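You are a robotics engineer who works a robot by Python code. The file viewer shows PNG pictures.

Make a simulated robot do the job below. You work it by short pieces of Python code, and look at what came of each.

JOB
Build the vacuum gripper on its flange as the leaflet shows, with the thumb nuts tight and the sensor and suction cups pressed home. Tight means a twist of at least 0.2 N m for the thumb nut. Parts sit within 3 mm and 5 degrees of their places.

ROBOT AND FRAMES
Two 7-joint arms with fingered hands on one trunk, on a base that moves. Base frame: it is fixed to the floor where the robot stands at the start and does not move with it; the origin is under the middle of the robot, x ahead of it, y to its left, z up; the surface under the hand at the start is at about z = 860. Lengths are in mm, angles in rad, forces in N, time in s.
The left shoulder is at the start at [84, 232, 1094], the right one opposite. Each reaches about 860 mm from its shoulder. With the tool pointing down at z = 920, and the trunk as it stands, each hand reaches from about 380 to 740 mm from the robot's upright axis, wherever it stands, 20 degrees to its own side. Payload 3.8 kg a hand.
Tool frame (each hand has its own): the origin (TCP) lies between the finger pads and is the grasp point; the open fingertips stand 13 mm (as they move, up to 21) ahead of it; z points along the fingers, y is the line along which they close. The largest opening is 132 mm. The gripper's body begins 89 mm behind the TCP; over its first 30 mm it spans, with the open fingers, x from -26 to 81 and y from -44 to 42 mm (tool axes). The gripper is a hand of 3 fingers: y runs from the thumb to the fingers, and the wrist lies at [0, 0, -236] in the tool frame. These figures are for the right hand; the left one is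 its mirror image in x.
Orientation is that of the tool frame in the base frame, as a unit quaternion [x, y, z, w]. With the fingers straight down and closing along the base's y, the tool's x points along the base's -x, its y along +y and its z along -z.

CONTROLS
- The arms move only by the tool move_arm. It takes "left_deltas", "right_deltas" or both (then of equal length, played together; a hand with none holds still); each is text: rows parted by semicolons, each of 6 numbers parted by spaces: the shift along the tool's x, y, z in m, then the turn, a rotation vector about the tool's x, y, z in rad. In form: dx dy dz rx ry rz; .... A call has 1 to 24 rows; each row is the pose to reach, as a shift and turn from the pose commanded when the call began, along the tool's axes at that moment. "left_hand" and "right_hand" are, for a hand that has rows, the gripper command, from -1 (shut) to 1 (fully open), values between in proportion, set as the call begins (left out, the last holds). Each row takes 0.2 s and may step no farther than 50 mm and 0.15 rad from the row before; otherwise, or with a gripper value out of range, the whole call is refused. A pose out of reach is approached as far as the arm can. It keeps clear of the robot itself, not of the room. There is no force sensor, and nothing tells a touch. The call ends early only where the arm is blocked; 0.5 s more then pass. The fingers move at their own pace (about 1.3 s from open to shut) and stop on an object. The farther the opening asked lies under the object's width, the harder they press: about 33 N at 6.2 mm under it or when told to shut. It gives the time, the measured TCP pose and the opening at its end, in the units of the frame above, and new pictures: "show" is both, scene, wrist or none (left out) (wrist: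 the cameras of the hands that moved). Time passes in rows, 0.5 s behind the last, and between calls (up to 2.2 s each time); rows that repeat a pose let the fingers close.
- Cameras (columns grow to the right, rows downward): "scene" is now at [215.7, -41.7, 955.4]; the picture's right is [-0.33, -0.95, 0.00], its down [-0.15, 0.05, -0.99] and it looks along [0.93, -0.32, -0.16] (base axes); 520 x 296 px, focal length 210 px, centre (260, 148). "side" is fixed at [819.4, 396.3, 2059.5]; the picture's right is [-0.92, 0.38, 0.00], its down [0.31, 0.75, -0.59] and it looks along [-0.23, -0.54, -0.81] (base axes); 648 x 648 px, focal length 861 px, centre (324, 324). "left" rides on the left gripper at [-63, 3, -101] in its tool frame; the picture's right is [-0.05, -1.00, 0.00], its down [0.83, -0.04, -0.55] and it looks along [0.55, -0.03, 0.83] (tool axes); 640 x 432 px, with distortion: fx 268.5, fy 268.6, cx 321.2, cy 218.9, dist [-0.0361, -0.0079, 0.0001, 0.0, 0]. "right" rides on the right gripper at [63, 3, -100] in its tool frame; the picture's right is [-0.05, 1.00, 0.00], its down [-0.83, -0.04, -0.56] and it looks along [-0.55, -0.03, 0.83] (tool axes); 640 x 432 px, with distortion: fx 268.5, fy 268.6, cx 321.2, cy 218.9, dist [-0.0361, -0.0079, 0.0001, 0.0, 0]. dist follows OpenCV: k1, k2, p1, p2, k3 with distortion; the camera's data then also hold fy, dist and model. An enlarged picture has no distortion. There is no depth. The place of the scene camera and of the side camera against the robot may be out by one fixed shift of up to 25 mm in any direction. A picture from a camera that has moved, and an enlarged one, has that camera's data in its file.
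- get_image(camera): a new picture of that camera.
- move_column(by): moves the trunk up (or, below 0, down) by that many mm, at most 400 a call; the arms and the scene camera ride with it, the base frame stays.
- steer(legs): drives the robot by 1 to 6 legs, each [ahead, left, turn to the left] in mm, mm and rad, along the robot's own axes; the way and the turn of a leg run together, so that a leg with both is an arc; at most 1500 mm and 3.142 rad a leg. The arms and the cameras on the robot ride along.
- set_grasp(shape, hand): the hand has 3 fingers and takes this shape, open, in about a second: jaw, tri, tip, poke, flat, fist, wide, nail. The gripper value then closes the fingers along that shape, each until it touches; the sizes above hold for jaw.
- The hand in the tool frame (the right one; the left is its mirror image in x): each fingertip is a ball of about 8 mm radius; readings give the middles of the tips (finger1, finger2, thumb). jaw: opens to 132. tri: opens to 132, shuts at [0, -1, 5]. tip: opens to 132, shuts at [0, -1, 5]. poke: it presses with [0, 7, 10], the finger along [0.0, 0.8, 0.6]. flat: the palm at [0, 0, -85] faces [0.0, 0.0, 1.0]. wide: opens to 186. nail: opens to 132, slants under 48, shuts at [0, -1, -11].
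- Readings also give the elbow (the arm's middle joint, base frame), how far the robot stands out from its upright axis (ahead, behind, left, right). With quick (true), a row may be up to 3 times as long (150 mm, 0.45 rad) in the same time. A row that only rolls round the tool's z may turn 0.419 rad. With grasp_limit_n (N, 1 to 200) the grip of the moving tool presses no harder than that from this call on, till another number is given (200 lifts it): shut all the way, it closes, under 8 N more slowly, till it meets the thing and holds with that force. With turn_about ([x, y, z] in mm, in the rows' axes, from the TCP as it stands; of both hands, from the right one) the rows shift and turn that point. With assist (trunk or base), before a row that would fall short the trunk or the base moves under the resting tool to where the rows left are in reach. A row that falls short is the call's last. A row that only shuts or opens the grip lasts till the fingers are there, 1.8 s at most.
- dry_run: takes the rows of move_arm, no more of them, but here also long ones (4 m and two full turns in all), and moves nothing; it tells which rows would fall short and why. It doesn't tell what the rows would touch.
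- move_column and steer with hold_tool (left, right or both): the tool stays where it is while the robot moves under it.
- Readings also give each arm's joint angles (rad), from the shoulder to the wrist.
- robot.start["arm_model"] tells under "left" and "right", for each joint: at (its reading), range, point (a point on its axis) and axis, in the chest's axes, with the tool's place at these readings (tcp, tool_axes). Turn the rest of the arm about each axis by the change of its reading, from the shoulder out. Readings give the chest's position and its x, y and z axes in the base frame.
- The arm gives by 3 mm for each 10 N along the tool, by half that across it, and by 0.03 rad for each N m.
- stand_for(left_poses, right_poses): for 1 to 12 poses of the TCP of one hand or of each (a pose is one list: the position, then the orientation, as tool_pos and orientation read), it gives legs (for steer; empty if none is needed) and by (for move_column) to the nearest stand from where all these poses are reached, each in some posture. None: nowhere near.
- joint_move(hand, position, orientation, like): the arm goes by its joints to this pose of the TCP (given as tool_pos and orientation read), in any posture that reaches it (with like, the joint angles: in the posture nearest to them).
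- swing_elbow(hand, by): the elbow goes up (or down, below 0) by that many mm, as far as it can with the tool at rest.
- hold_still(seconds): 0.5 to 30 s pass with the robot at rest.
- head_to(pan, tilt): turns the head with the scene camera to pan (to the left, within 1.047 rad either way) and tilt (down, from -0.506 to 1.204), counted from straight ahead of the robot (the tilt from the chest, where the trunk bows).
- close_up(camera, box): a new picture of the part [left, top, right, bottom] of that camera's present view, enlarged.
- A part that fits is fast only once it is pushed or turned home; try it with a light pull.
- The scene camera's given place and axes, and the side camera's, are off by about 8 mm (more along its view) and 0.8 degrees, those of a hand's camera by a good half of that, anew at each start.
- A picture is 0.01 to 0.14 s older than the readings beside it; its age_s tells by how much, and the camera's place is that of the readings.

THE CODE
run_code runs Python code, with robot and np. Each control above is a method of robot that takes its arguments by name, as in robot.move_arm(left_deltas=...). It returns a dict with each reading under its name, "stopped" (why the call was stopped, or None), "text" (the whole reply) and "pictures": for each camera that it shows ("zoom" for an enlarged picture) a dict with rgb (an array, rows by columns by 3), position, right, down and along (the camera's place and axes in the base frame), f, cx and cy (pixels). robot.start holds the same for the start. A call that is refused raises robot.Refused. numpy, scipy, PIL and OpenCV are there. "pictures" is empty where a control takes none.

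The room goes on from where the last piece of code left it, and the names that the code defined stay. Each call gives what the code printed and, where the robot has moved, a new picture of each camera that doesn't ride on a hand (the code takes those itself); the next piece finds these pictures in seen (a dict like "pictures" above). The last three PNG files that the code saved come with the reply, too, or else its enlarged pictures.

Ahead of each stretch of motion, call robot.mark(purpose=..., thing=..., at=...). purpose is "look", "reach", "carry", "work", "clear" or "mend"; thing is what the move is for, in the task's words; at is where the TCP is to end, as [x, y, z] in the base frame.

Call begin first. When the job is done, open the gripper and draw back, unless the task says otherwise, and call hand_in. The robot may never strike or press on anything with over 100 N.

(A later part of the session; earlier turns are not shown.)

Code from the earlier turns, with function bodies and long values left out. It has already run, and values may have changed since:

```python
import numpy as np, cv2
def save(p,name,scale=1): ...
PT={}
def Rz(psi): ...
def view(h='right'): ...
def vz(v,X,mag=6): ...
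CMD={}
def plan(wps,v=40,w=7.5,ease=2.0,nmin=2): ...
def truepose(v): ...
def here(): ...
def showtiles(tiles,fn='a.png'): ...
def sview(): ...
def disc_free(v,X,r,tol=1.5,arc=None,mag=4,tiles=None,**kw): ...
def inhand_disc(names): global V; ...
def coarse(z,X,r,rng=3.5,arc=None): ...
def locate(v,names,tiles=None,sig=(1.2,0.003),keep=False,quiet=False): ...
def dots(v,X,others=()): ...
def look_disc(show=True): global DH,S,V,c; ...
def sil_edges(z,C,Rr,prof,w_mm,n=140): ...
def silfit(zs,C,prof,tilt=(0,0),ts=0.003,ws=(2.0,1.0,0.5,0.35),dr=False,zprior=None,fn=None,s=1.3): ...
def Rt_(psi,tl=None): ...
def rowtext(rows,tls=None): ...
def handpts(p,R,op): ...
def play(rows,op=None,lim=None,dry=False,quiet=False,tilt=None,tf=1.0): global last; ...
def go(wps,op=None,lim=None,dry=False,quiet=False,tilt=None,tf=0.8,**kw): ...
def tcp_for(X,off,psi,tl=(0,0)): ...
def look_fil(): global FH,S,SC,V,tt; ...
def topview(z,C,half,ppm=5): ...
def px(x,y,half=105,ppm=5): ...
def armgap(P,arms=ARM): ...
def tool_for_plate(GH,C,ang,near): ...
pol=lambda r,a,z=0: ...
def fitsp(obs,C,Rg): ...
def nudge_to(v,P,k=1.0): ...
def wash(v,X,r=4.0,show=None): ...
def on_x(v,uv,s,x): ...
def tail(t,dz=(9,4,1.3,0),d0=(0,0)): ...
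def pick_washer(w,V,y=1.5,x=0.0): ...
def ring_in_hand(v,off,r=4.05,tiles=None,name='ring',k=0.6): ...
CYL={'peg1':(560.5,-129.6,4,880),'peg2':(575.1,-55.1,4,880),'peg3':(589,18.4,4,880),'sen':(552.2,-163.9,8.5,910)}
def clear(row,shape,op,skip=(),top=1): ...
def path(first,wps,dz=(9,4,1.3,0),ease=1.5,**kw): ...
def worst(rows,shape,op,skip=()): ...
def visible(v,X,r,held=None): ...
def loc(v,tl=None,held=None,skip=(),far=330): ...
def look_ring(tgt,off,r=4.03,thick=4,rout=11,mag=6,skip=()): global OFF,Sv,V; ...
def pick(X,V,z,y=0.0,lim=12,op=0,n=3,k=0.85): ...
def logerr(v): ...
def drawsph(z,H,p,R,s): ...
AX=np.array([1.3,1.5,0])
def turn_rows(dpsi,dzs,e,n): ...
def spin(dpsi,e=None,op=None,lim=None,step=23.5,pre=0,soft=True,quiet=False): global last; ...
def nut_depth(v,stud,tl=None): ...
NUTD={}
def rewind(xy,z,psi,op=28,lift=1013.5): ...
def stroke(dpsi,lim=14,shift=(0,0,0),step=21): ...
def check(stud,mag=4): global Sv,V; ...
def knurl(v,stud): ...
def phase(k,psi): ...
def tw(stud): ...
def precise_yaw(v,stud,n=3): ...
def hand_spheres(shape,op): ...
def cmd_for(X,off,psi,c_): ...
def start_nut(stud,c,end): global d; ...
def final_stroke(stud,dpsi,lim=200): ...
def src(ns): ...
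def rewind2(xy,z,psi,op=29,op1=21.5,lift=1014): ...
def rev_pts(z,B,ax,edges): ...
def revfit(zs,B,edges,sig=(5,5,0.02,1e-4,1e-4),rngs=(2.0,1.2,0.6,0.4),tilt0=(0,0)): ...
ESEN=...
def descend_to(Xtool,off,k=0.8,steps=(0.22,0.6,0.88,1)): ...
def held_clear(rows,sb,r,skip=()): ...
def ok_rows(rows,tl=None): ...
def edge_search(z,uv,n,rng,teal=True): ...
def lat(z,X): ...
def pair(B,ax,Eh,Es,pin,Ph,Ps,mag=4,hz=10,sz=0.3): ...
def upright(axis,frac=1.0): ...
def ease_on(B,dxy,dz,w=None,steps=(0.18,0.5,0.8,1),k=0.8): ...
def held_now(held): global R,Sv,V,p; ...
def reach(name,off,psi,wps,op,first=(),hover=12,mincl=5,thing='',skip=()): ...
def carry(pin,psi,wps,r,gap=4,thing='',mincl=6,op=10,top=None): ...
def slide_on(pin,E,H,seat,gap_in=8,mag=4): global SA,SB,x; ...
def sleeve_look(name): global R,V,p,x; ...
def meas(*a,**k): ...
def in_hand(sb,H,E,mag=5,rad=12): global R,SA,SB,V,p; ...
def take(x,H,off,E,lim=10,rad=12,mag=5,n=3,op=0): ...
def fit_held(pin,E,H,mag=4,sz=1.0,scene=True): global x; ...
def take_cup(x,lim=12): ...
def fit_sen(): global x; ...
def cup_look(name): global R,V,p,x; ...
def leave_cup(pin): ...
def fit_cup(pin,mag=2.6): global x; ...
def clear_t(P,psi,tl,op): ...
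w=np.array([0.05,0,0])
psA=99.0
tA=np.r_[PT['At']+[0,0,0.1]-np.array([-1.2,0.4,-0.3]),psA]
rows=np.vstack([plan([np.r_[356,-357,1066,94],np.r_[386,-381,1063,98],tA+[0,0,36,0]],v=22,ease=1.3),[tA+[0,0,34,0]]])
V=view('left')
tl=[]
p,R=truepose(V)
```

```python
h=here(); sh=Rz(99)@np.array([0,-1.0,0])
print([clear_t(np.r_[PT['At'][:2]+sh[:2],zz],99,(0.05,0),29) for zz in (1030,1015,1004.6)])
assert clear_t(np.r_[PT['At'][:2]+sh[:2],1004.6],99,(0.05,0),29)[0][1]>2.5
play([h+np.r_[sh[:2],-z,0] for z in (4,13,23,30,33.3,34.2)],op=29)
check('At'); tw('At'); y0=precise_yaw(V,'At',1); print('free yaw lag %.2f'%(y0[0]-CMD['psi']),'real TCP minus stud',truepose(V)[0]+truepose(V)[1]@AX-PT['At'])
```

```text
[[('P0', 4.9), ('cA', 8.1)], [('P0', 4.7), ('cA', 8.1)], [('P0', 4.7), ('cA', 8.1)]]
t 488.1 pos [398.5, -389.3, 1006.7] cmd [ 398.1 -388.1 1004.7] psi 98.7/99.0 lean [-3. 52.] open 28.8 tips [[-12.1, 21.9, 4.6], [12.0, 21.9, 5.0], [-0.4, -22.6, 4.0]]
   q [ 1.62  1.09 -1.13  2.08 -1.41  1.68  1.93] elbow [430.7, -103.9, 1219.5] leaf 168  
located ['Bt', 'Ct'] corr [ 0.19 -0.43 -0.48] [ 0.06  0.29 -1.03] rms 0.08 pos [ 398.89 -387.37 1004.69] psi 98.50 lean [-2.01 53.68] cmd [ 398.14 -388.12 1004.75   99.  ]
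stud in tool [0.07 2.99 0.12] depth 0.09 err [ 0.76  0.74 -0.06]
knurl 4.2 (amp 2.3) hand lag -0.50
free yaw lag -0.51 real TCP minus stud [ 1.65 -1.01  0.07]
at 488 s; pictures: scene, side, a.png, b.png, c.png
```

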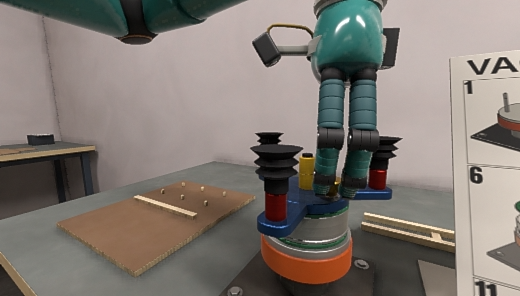

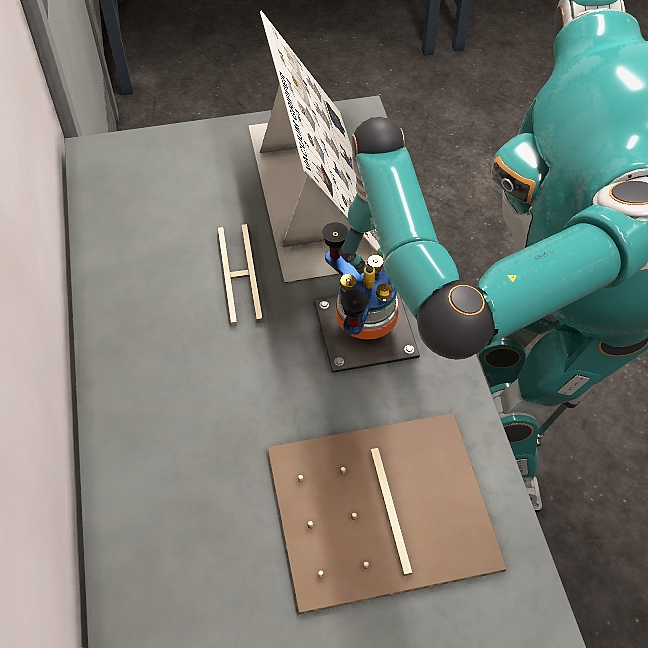

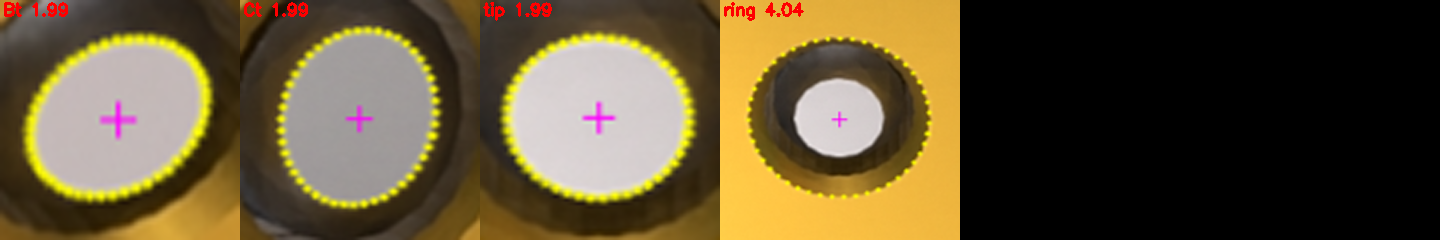

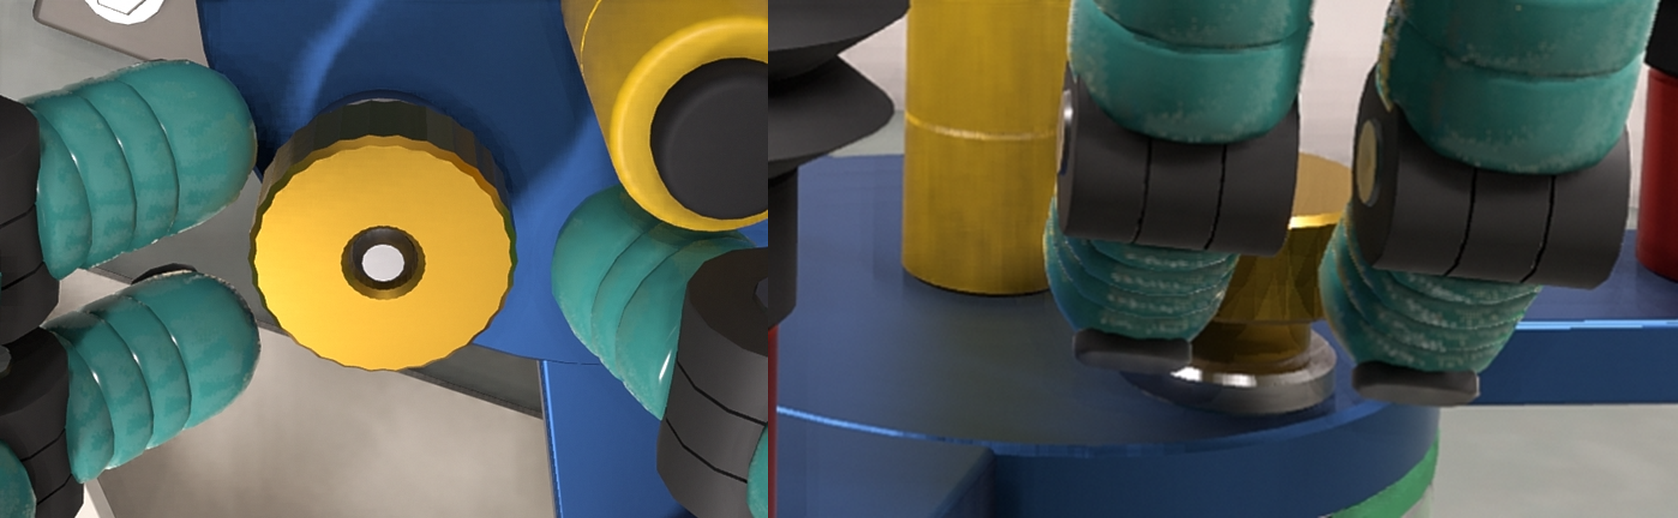

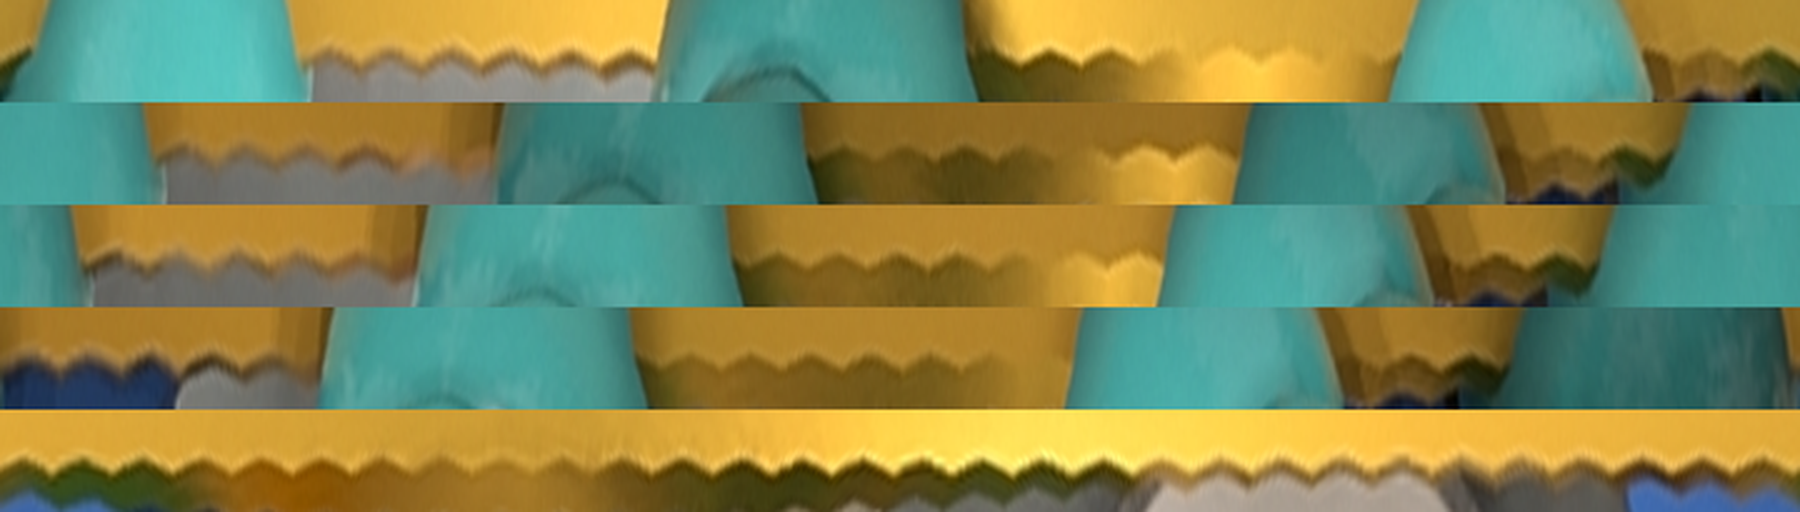

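```python
robot.mark(purpose='work',thing='thumb nut',at=[float(v) for v in CMD['p'].round()])
h=here()+[-1.0,0.5,0,0]
play([h,h,h]+[h+[0,0,0,-a] for a in (2,4.5,6.3,7)],op=0,lim=200)
check('At'); tw('At'); y1=precise_yaw(V,'At',1); print('loaded yaw lag %.2f (free %.2f)'%(y1[0]-CMD['psi'],y0[0]-99))
```

```text
t 489.9 pos [396.6, -388.2, 1006.3] cmd [ 397.1 -387.6 1004.7] psi 92.3/92.0 lean [-2. 52.] open 17.5 tips [[-11.9, 14.1, 3.8], [12.2, 15.3, 5.5], [0.1, -17.3, 3.8]]
   q [ 1.62  1.09 -1.14  2.09 -1.41  1.67  1.81] elbow [427.0, -103.1, 1221.7] leaf 169  
located ['Bt', 'Ct'] corr [-0.83 -0.22  0.65] [-0.03 -0.33  1.06] rms 0.08 pos [ 397.82 -386.19 1004.69] psi 92.22 lean [-2.24 51.54] cmd [ 397.14 -387.62 1004.75   92.  ]
stud in tool [1.61 1.94 0.06] depth 0.10 err [ 0.69  1.43 -0.06]
knurl 2.1 (amp 2.1) hand lag 0.22
loaded yaw lag 0.23 (free -0.51)
at 490 s; pictures: scene, side, a.png, b.png, c.png
```

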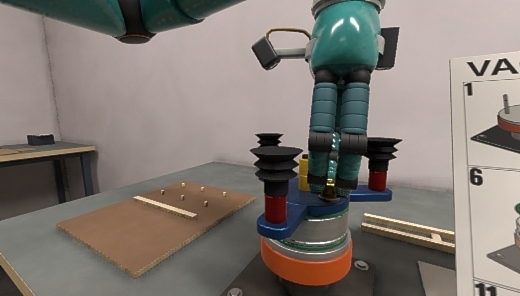

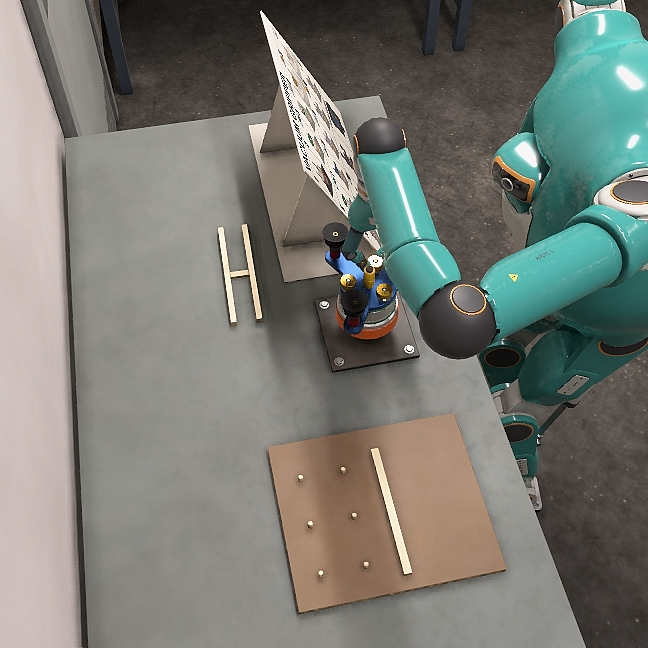

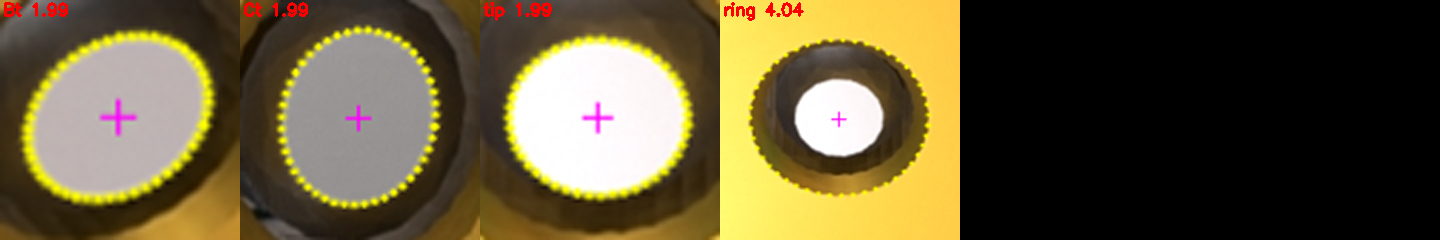

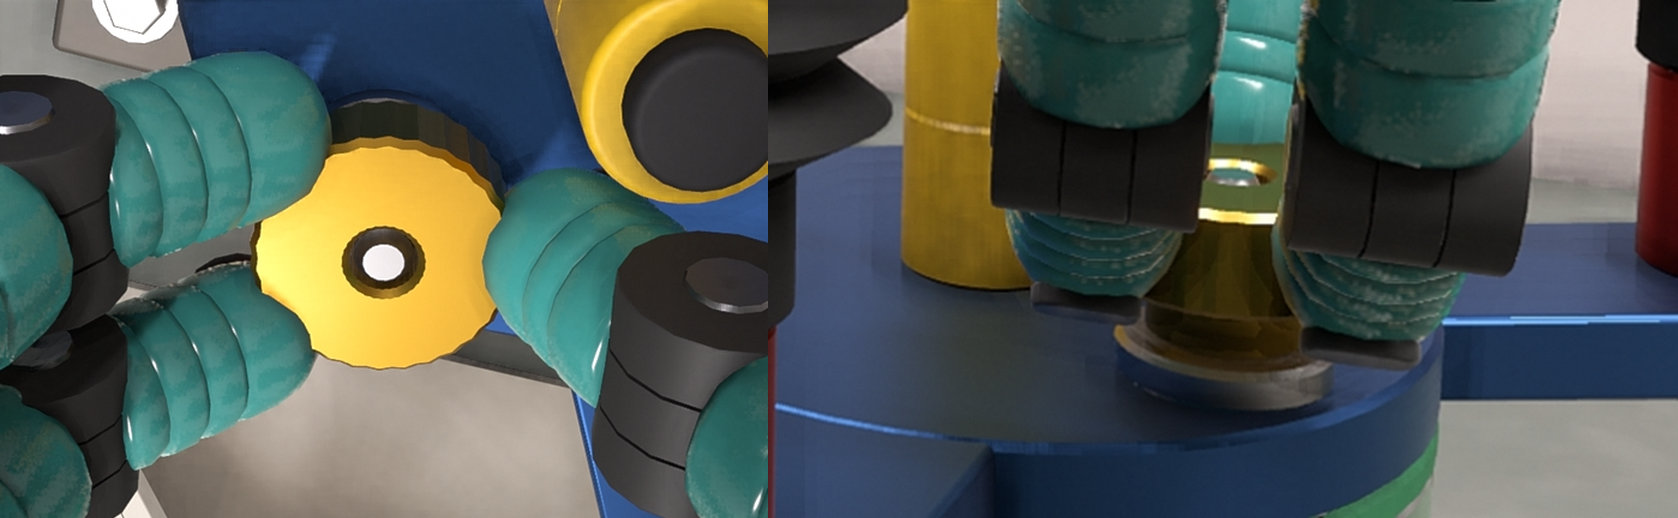

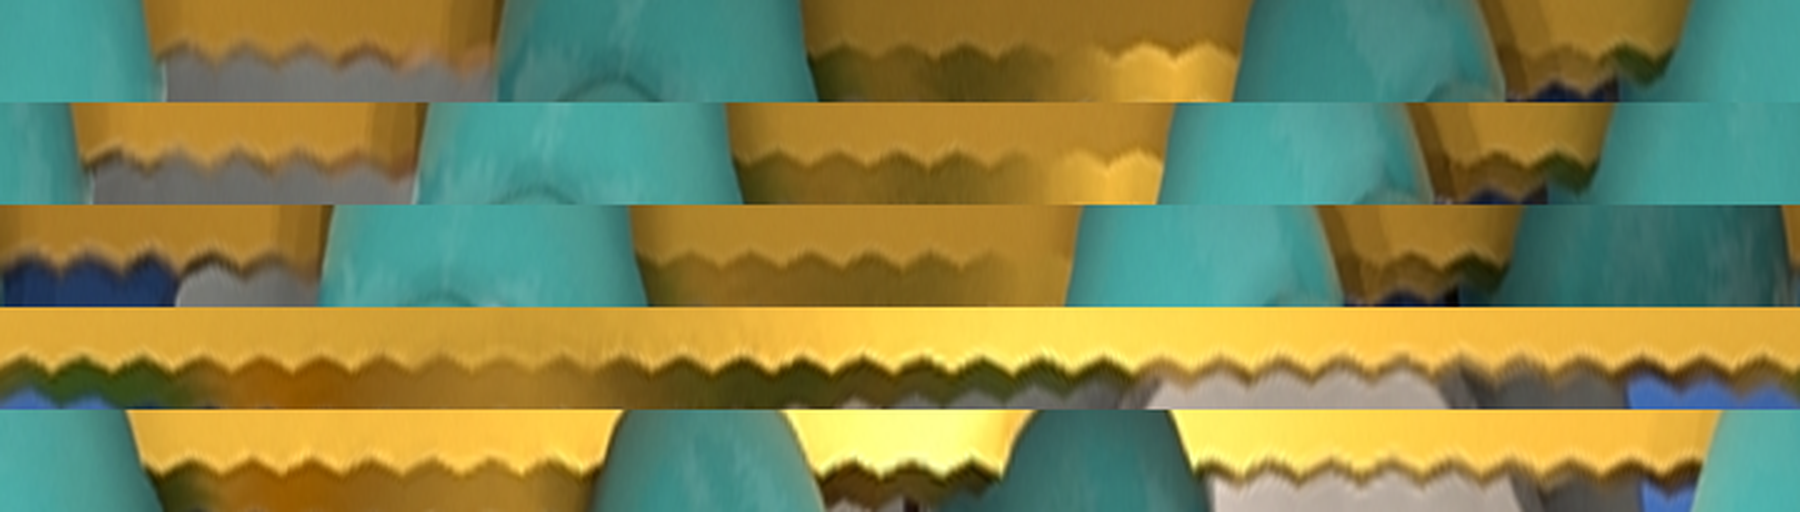

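```python
robot.mark(purpose='clear',thing='thumb nut',at=[360.,-220.,1130.])
h=here()
play([h,h,h+[0.5,-0.3,2,3],h+[0.5,-0.3,12,5],h+[0.5,-0.3,32,5],h+[0.5,-0.3,55,5]],op=28)
V=view('left'); tl=[]; loc(V,tl); p,R=truepose(V); NUTD['At']=0.08; print('depth A %.2f'%nut_depth(V,'At'))
foot=np.r_[PT['P0'][:2],985.3]; z=vz(V,foot+[0,0,20],5); x,rep,ims=revfit([z],foot,[ESEN],sig=(1,1,3,0.03,0.03)); print('sensor',x[:3],x[3:]*1000,rep); save(ims[0],'b.png')
rows=plan([np.r_[394,-372,1100,95],np.r_[375,-290,1128,88],np.r_[360,-220,1130,82]],v=38)
print(rows.round(0).tolist(),worst(rows,'jaw',80)); assert ok_rows(rows,np.zeros(3))
play(rows,op=80,tilt=(0,0))
V=view('left'); save(V,'a.png',2); Sv=sview(); save(vz(Sv,np.r_[415,-362,975],2.0),'c.png',3)
```

```text
t 492.2 pos [395.7, -390.1, 1061.8] cmd [ 397.6 -387.9 1059.7] psi 96.8/97.0 lean [-0. 51.] open 28.0 tips [[-12.0, 21.9, 5.4], [11.9, 22.5, 5.1], [-0.4, -23.5, 3.8]]
   q [ 1.71  1.1  -1.08  2.04 -1.29  1.75  1.89] elbow [424.4, -108.0, 1250.8] leaf 211  
located ['At', 'Bt', 'Ct', 'e4'] corr [0.01 0.06 0.72] [-1.03 -1.26 -0.54] rms 0.19 pos [ 396.86 -386.91 1060.03] psi 96.80 lean [ 1.12 50.24] cmd [ 397.64 -387.92 1059.75   97.  ]
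depth A 0.07
sensor [ 418.32 -362.56  986.05] [-1.22  2.39] [[(-0.01, 21), (-0.01, 32), (0.02, 32), (0.02, 21), (-0.01, 12), (-0.03, 12), (0.02, 18)]]
[[397.0, -387.0, 1068.0, 97.0], [395.0, -378.0, 1092.0, 96.0], [389.0, -352.0, 1113.0, 93.0], [382.0, -320.0, 1123.0, 90.0], [374.0, -287.0, 1128.0, 88.0], [367.0, -254.0, 1129.0, 85.0], [362.0, -228.0, 1130.0, 83.0], [360.0, -220.0, 1130.0, 82.0]] (23.7, 'cA')
8 rows: every row is in reach | leaf 91
t 494.2 pos [359.0, -219.9, 1130.6] cmd [ 360. -220. 1130.] psi 82.0/82.0 lean [0. 3.] open 79.7 tips [[-11.5, 48.2, 5.8], [12.4, 47.4, 6.1], [0.3, -48.9, 5.0]]
   q [ 1.68  1.76 -0.88  2.31 -0.97  1.77  1.32] elbow [304.1, 62.9, 1291.7] leaf 385
at 494 s; pictures: scene, side, b.png, a.png, c.png
```

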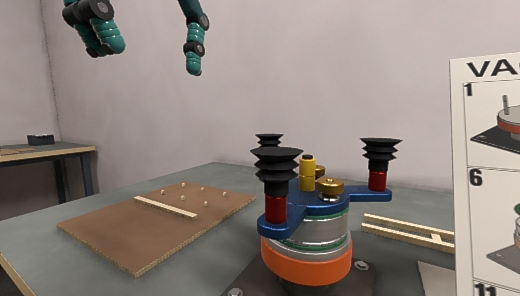

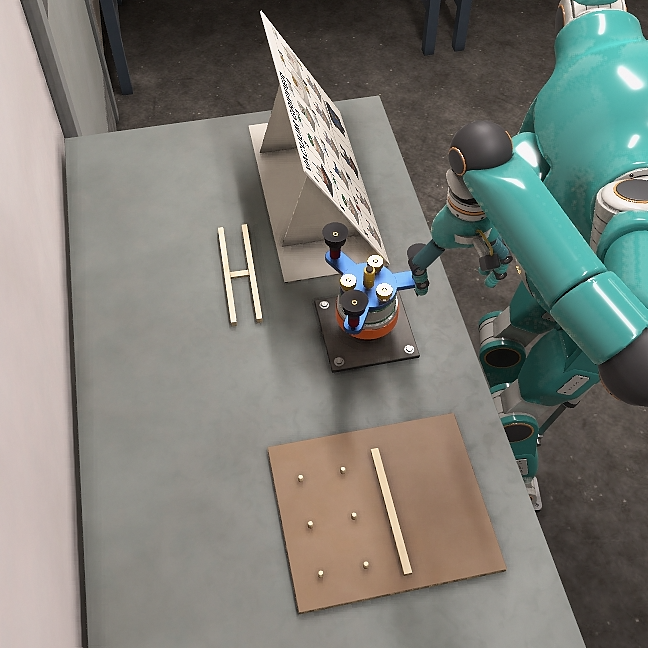

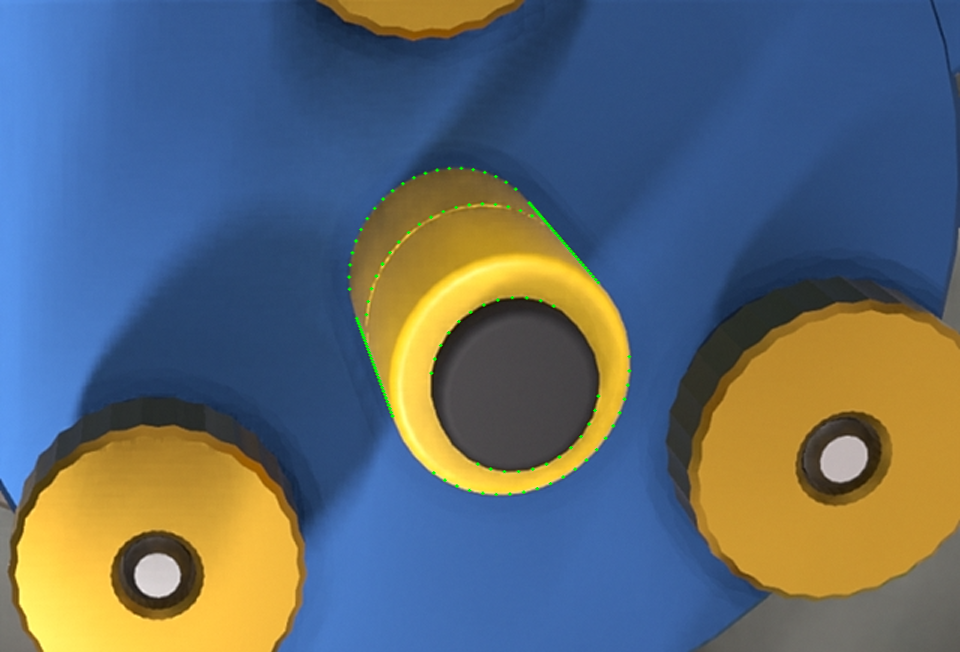

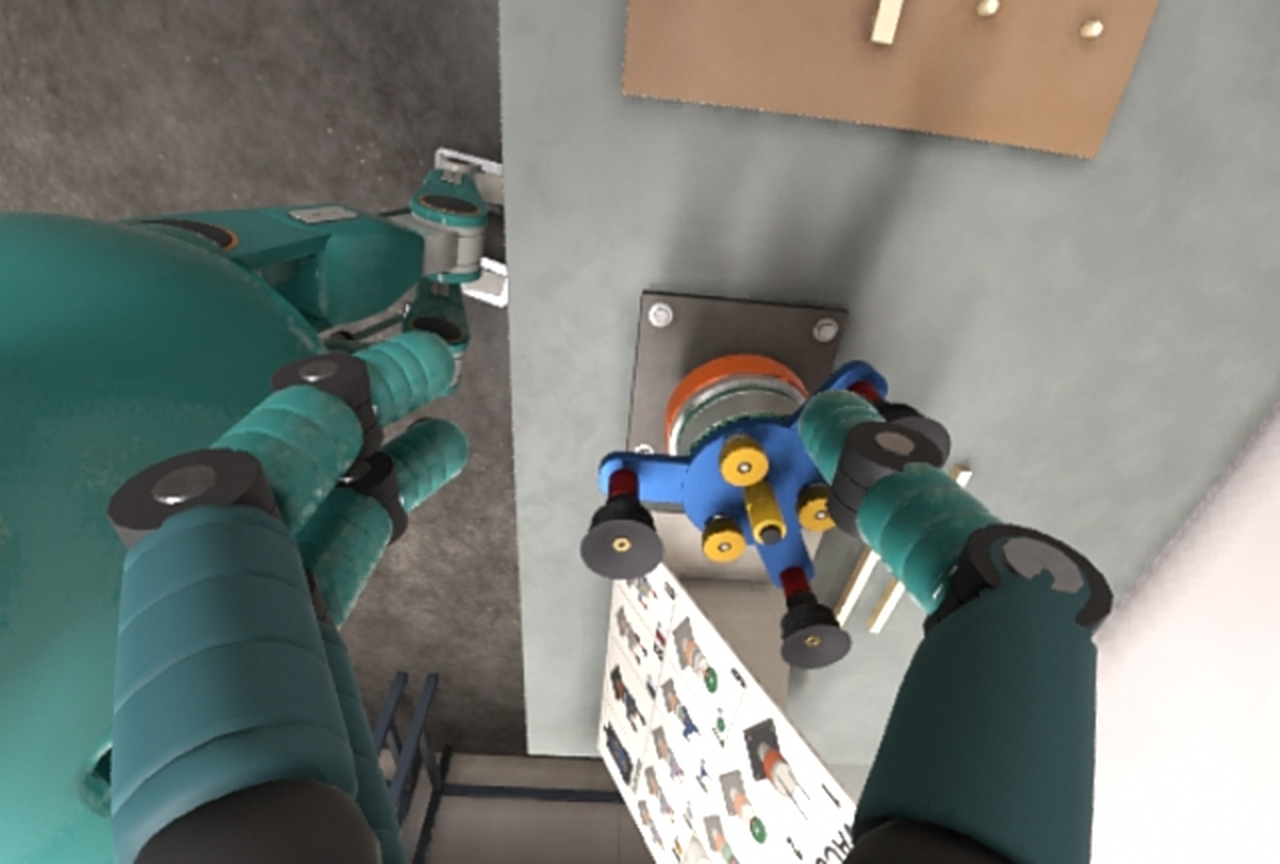

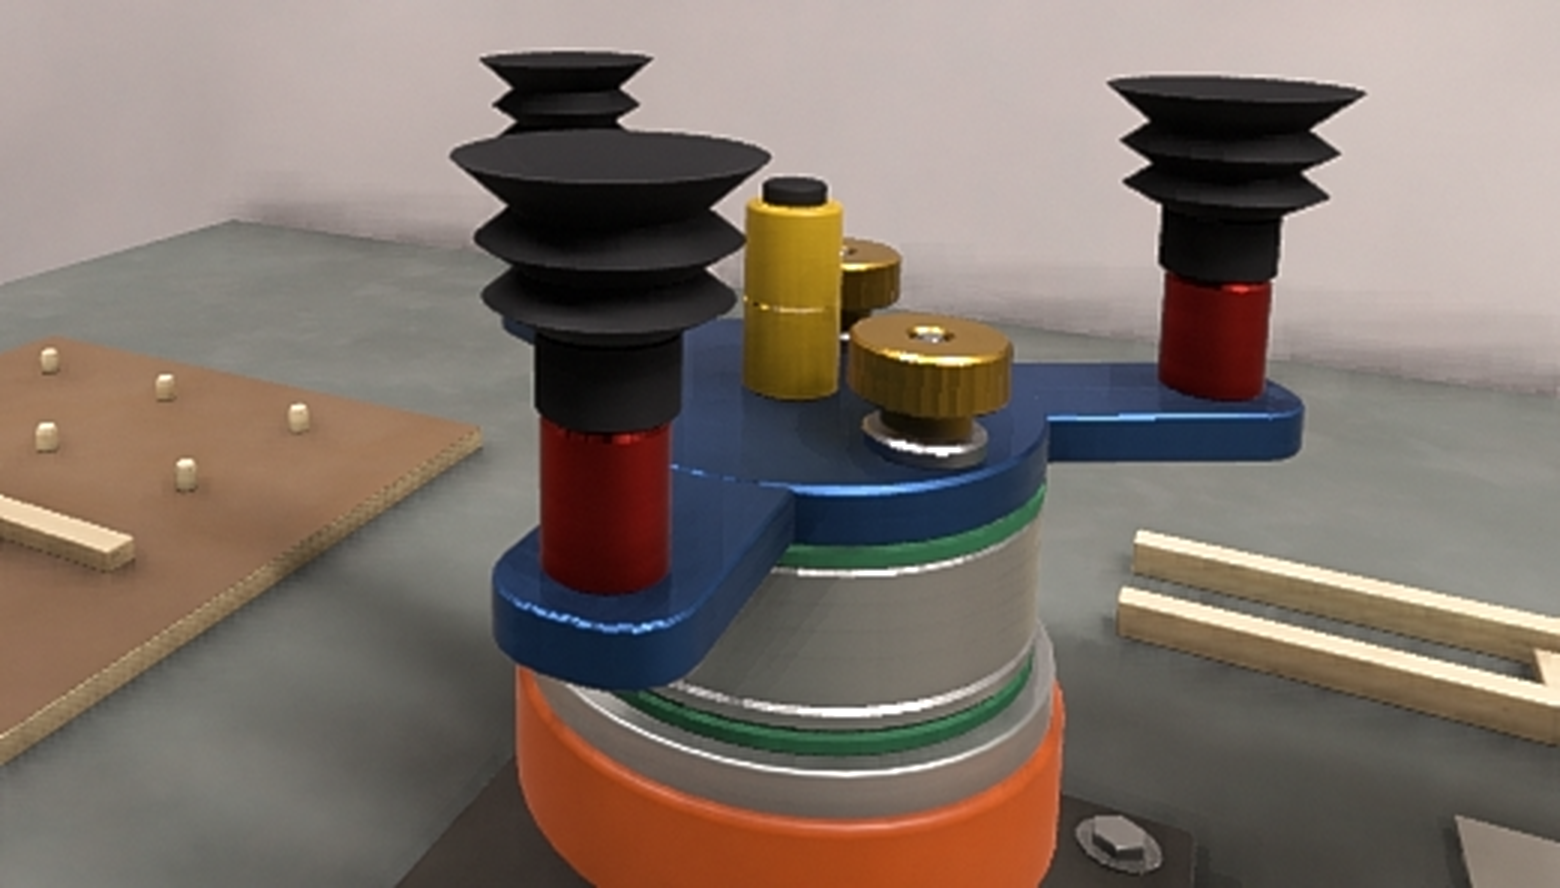

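Request:
hand_in()

```text
Handed in.
```

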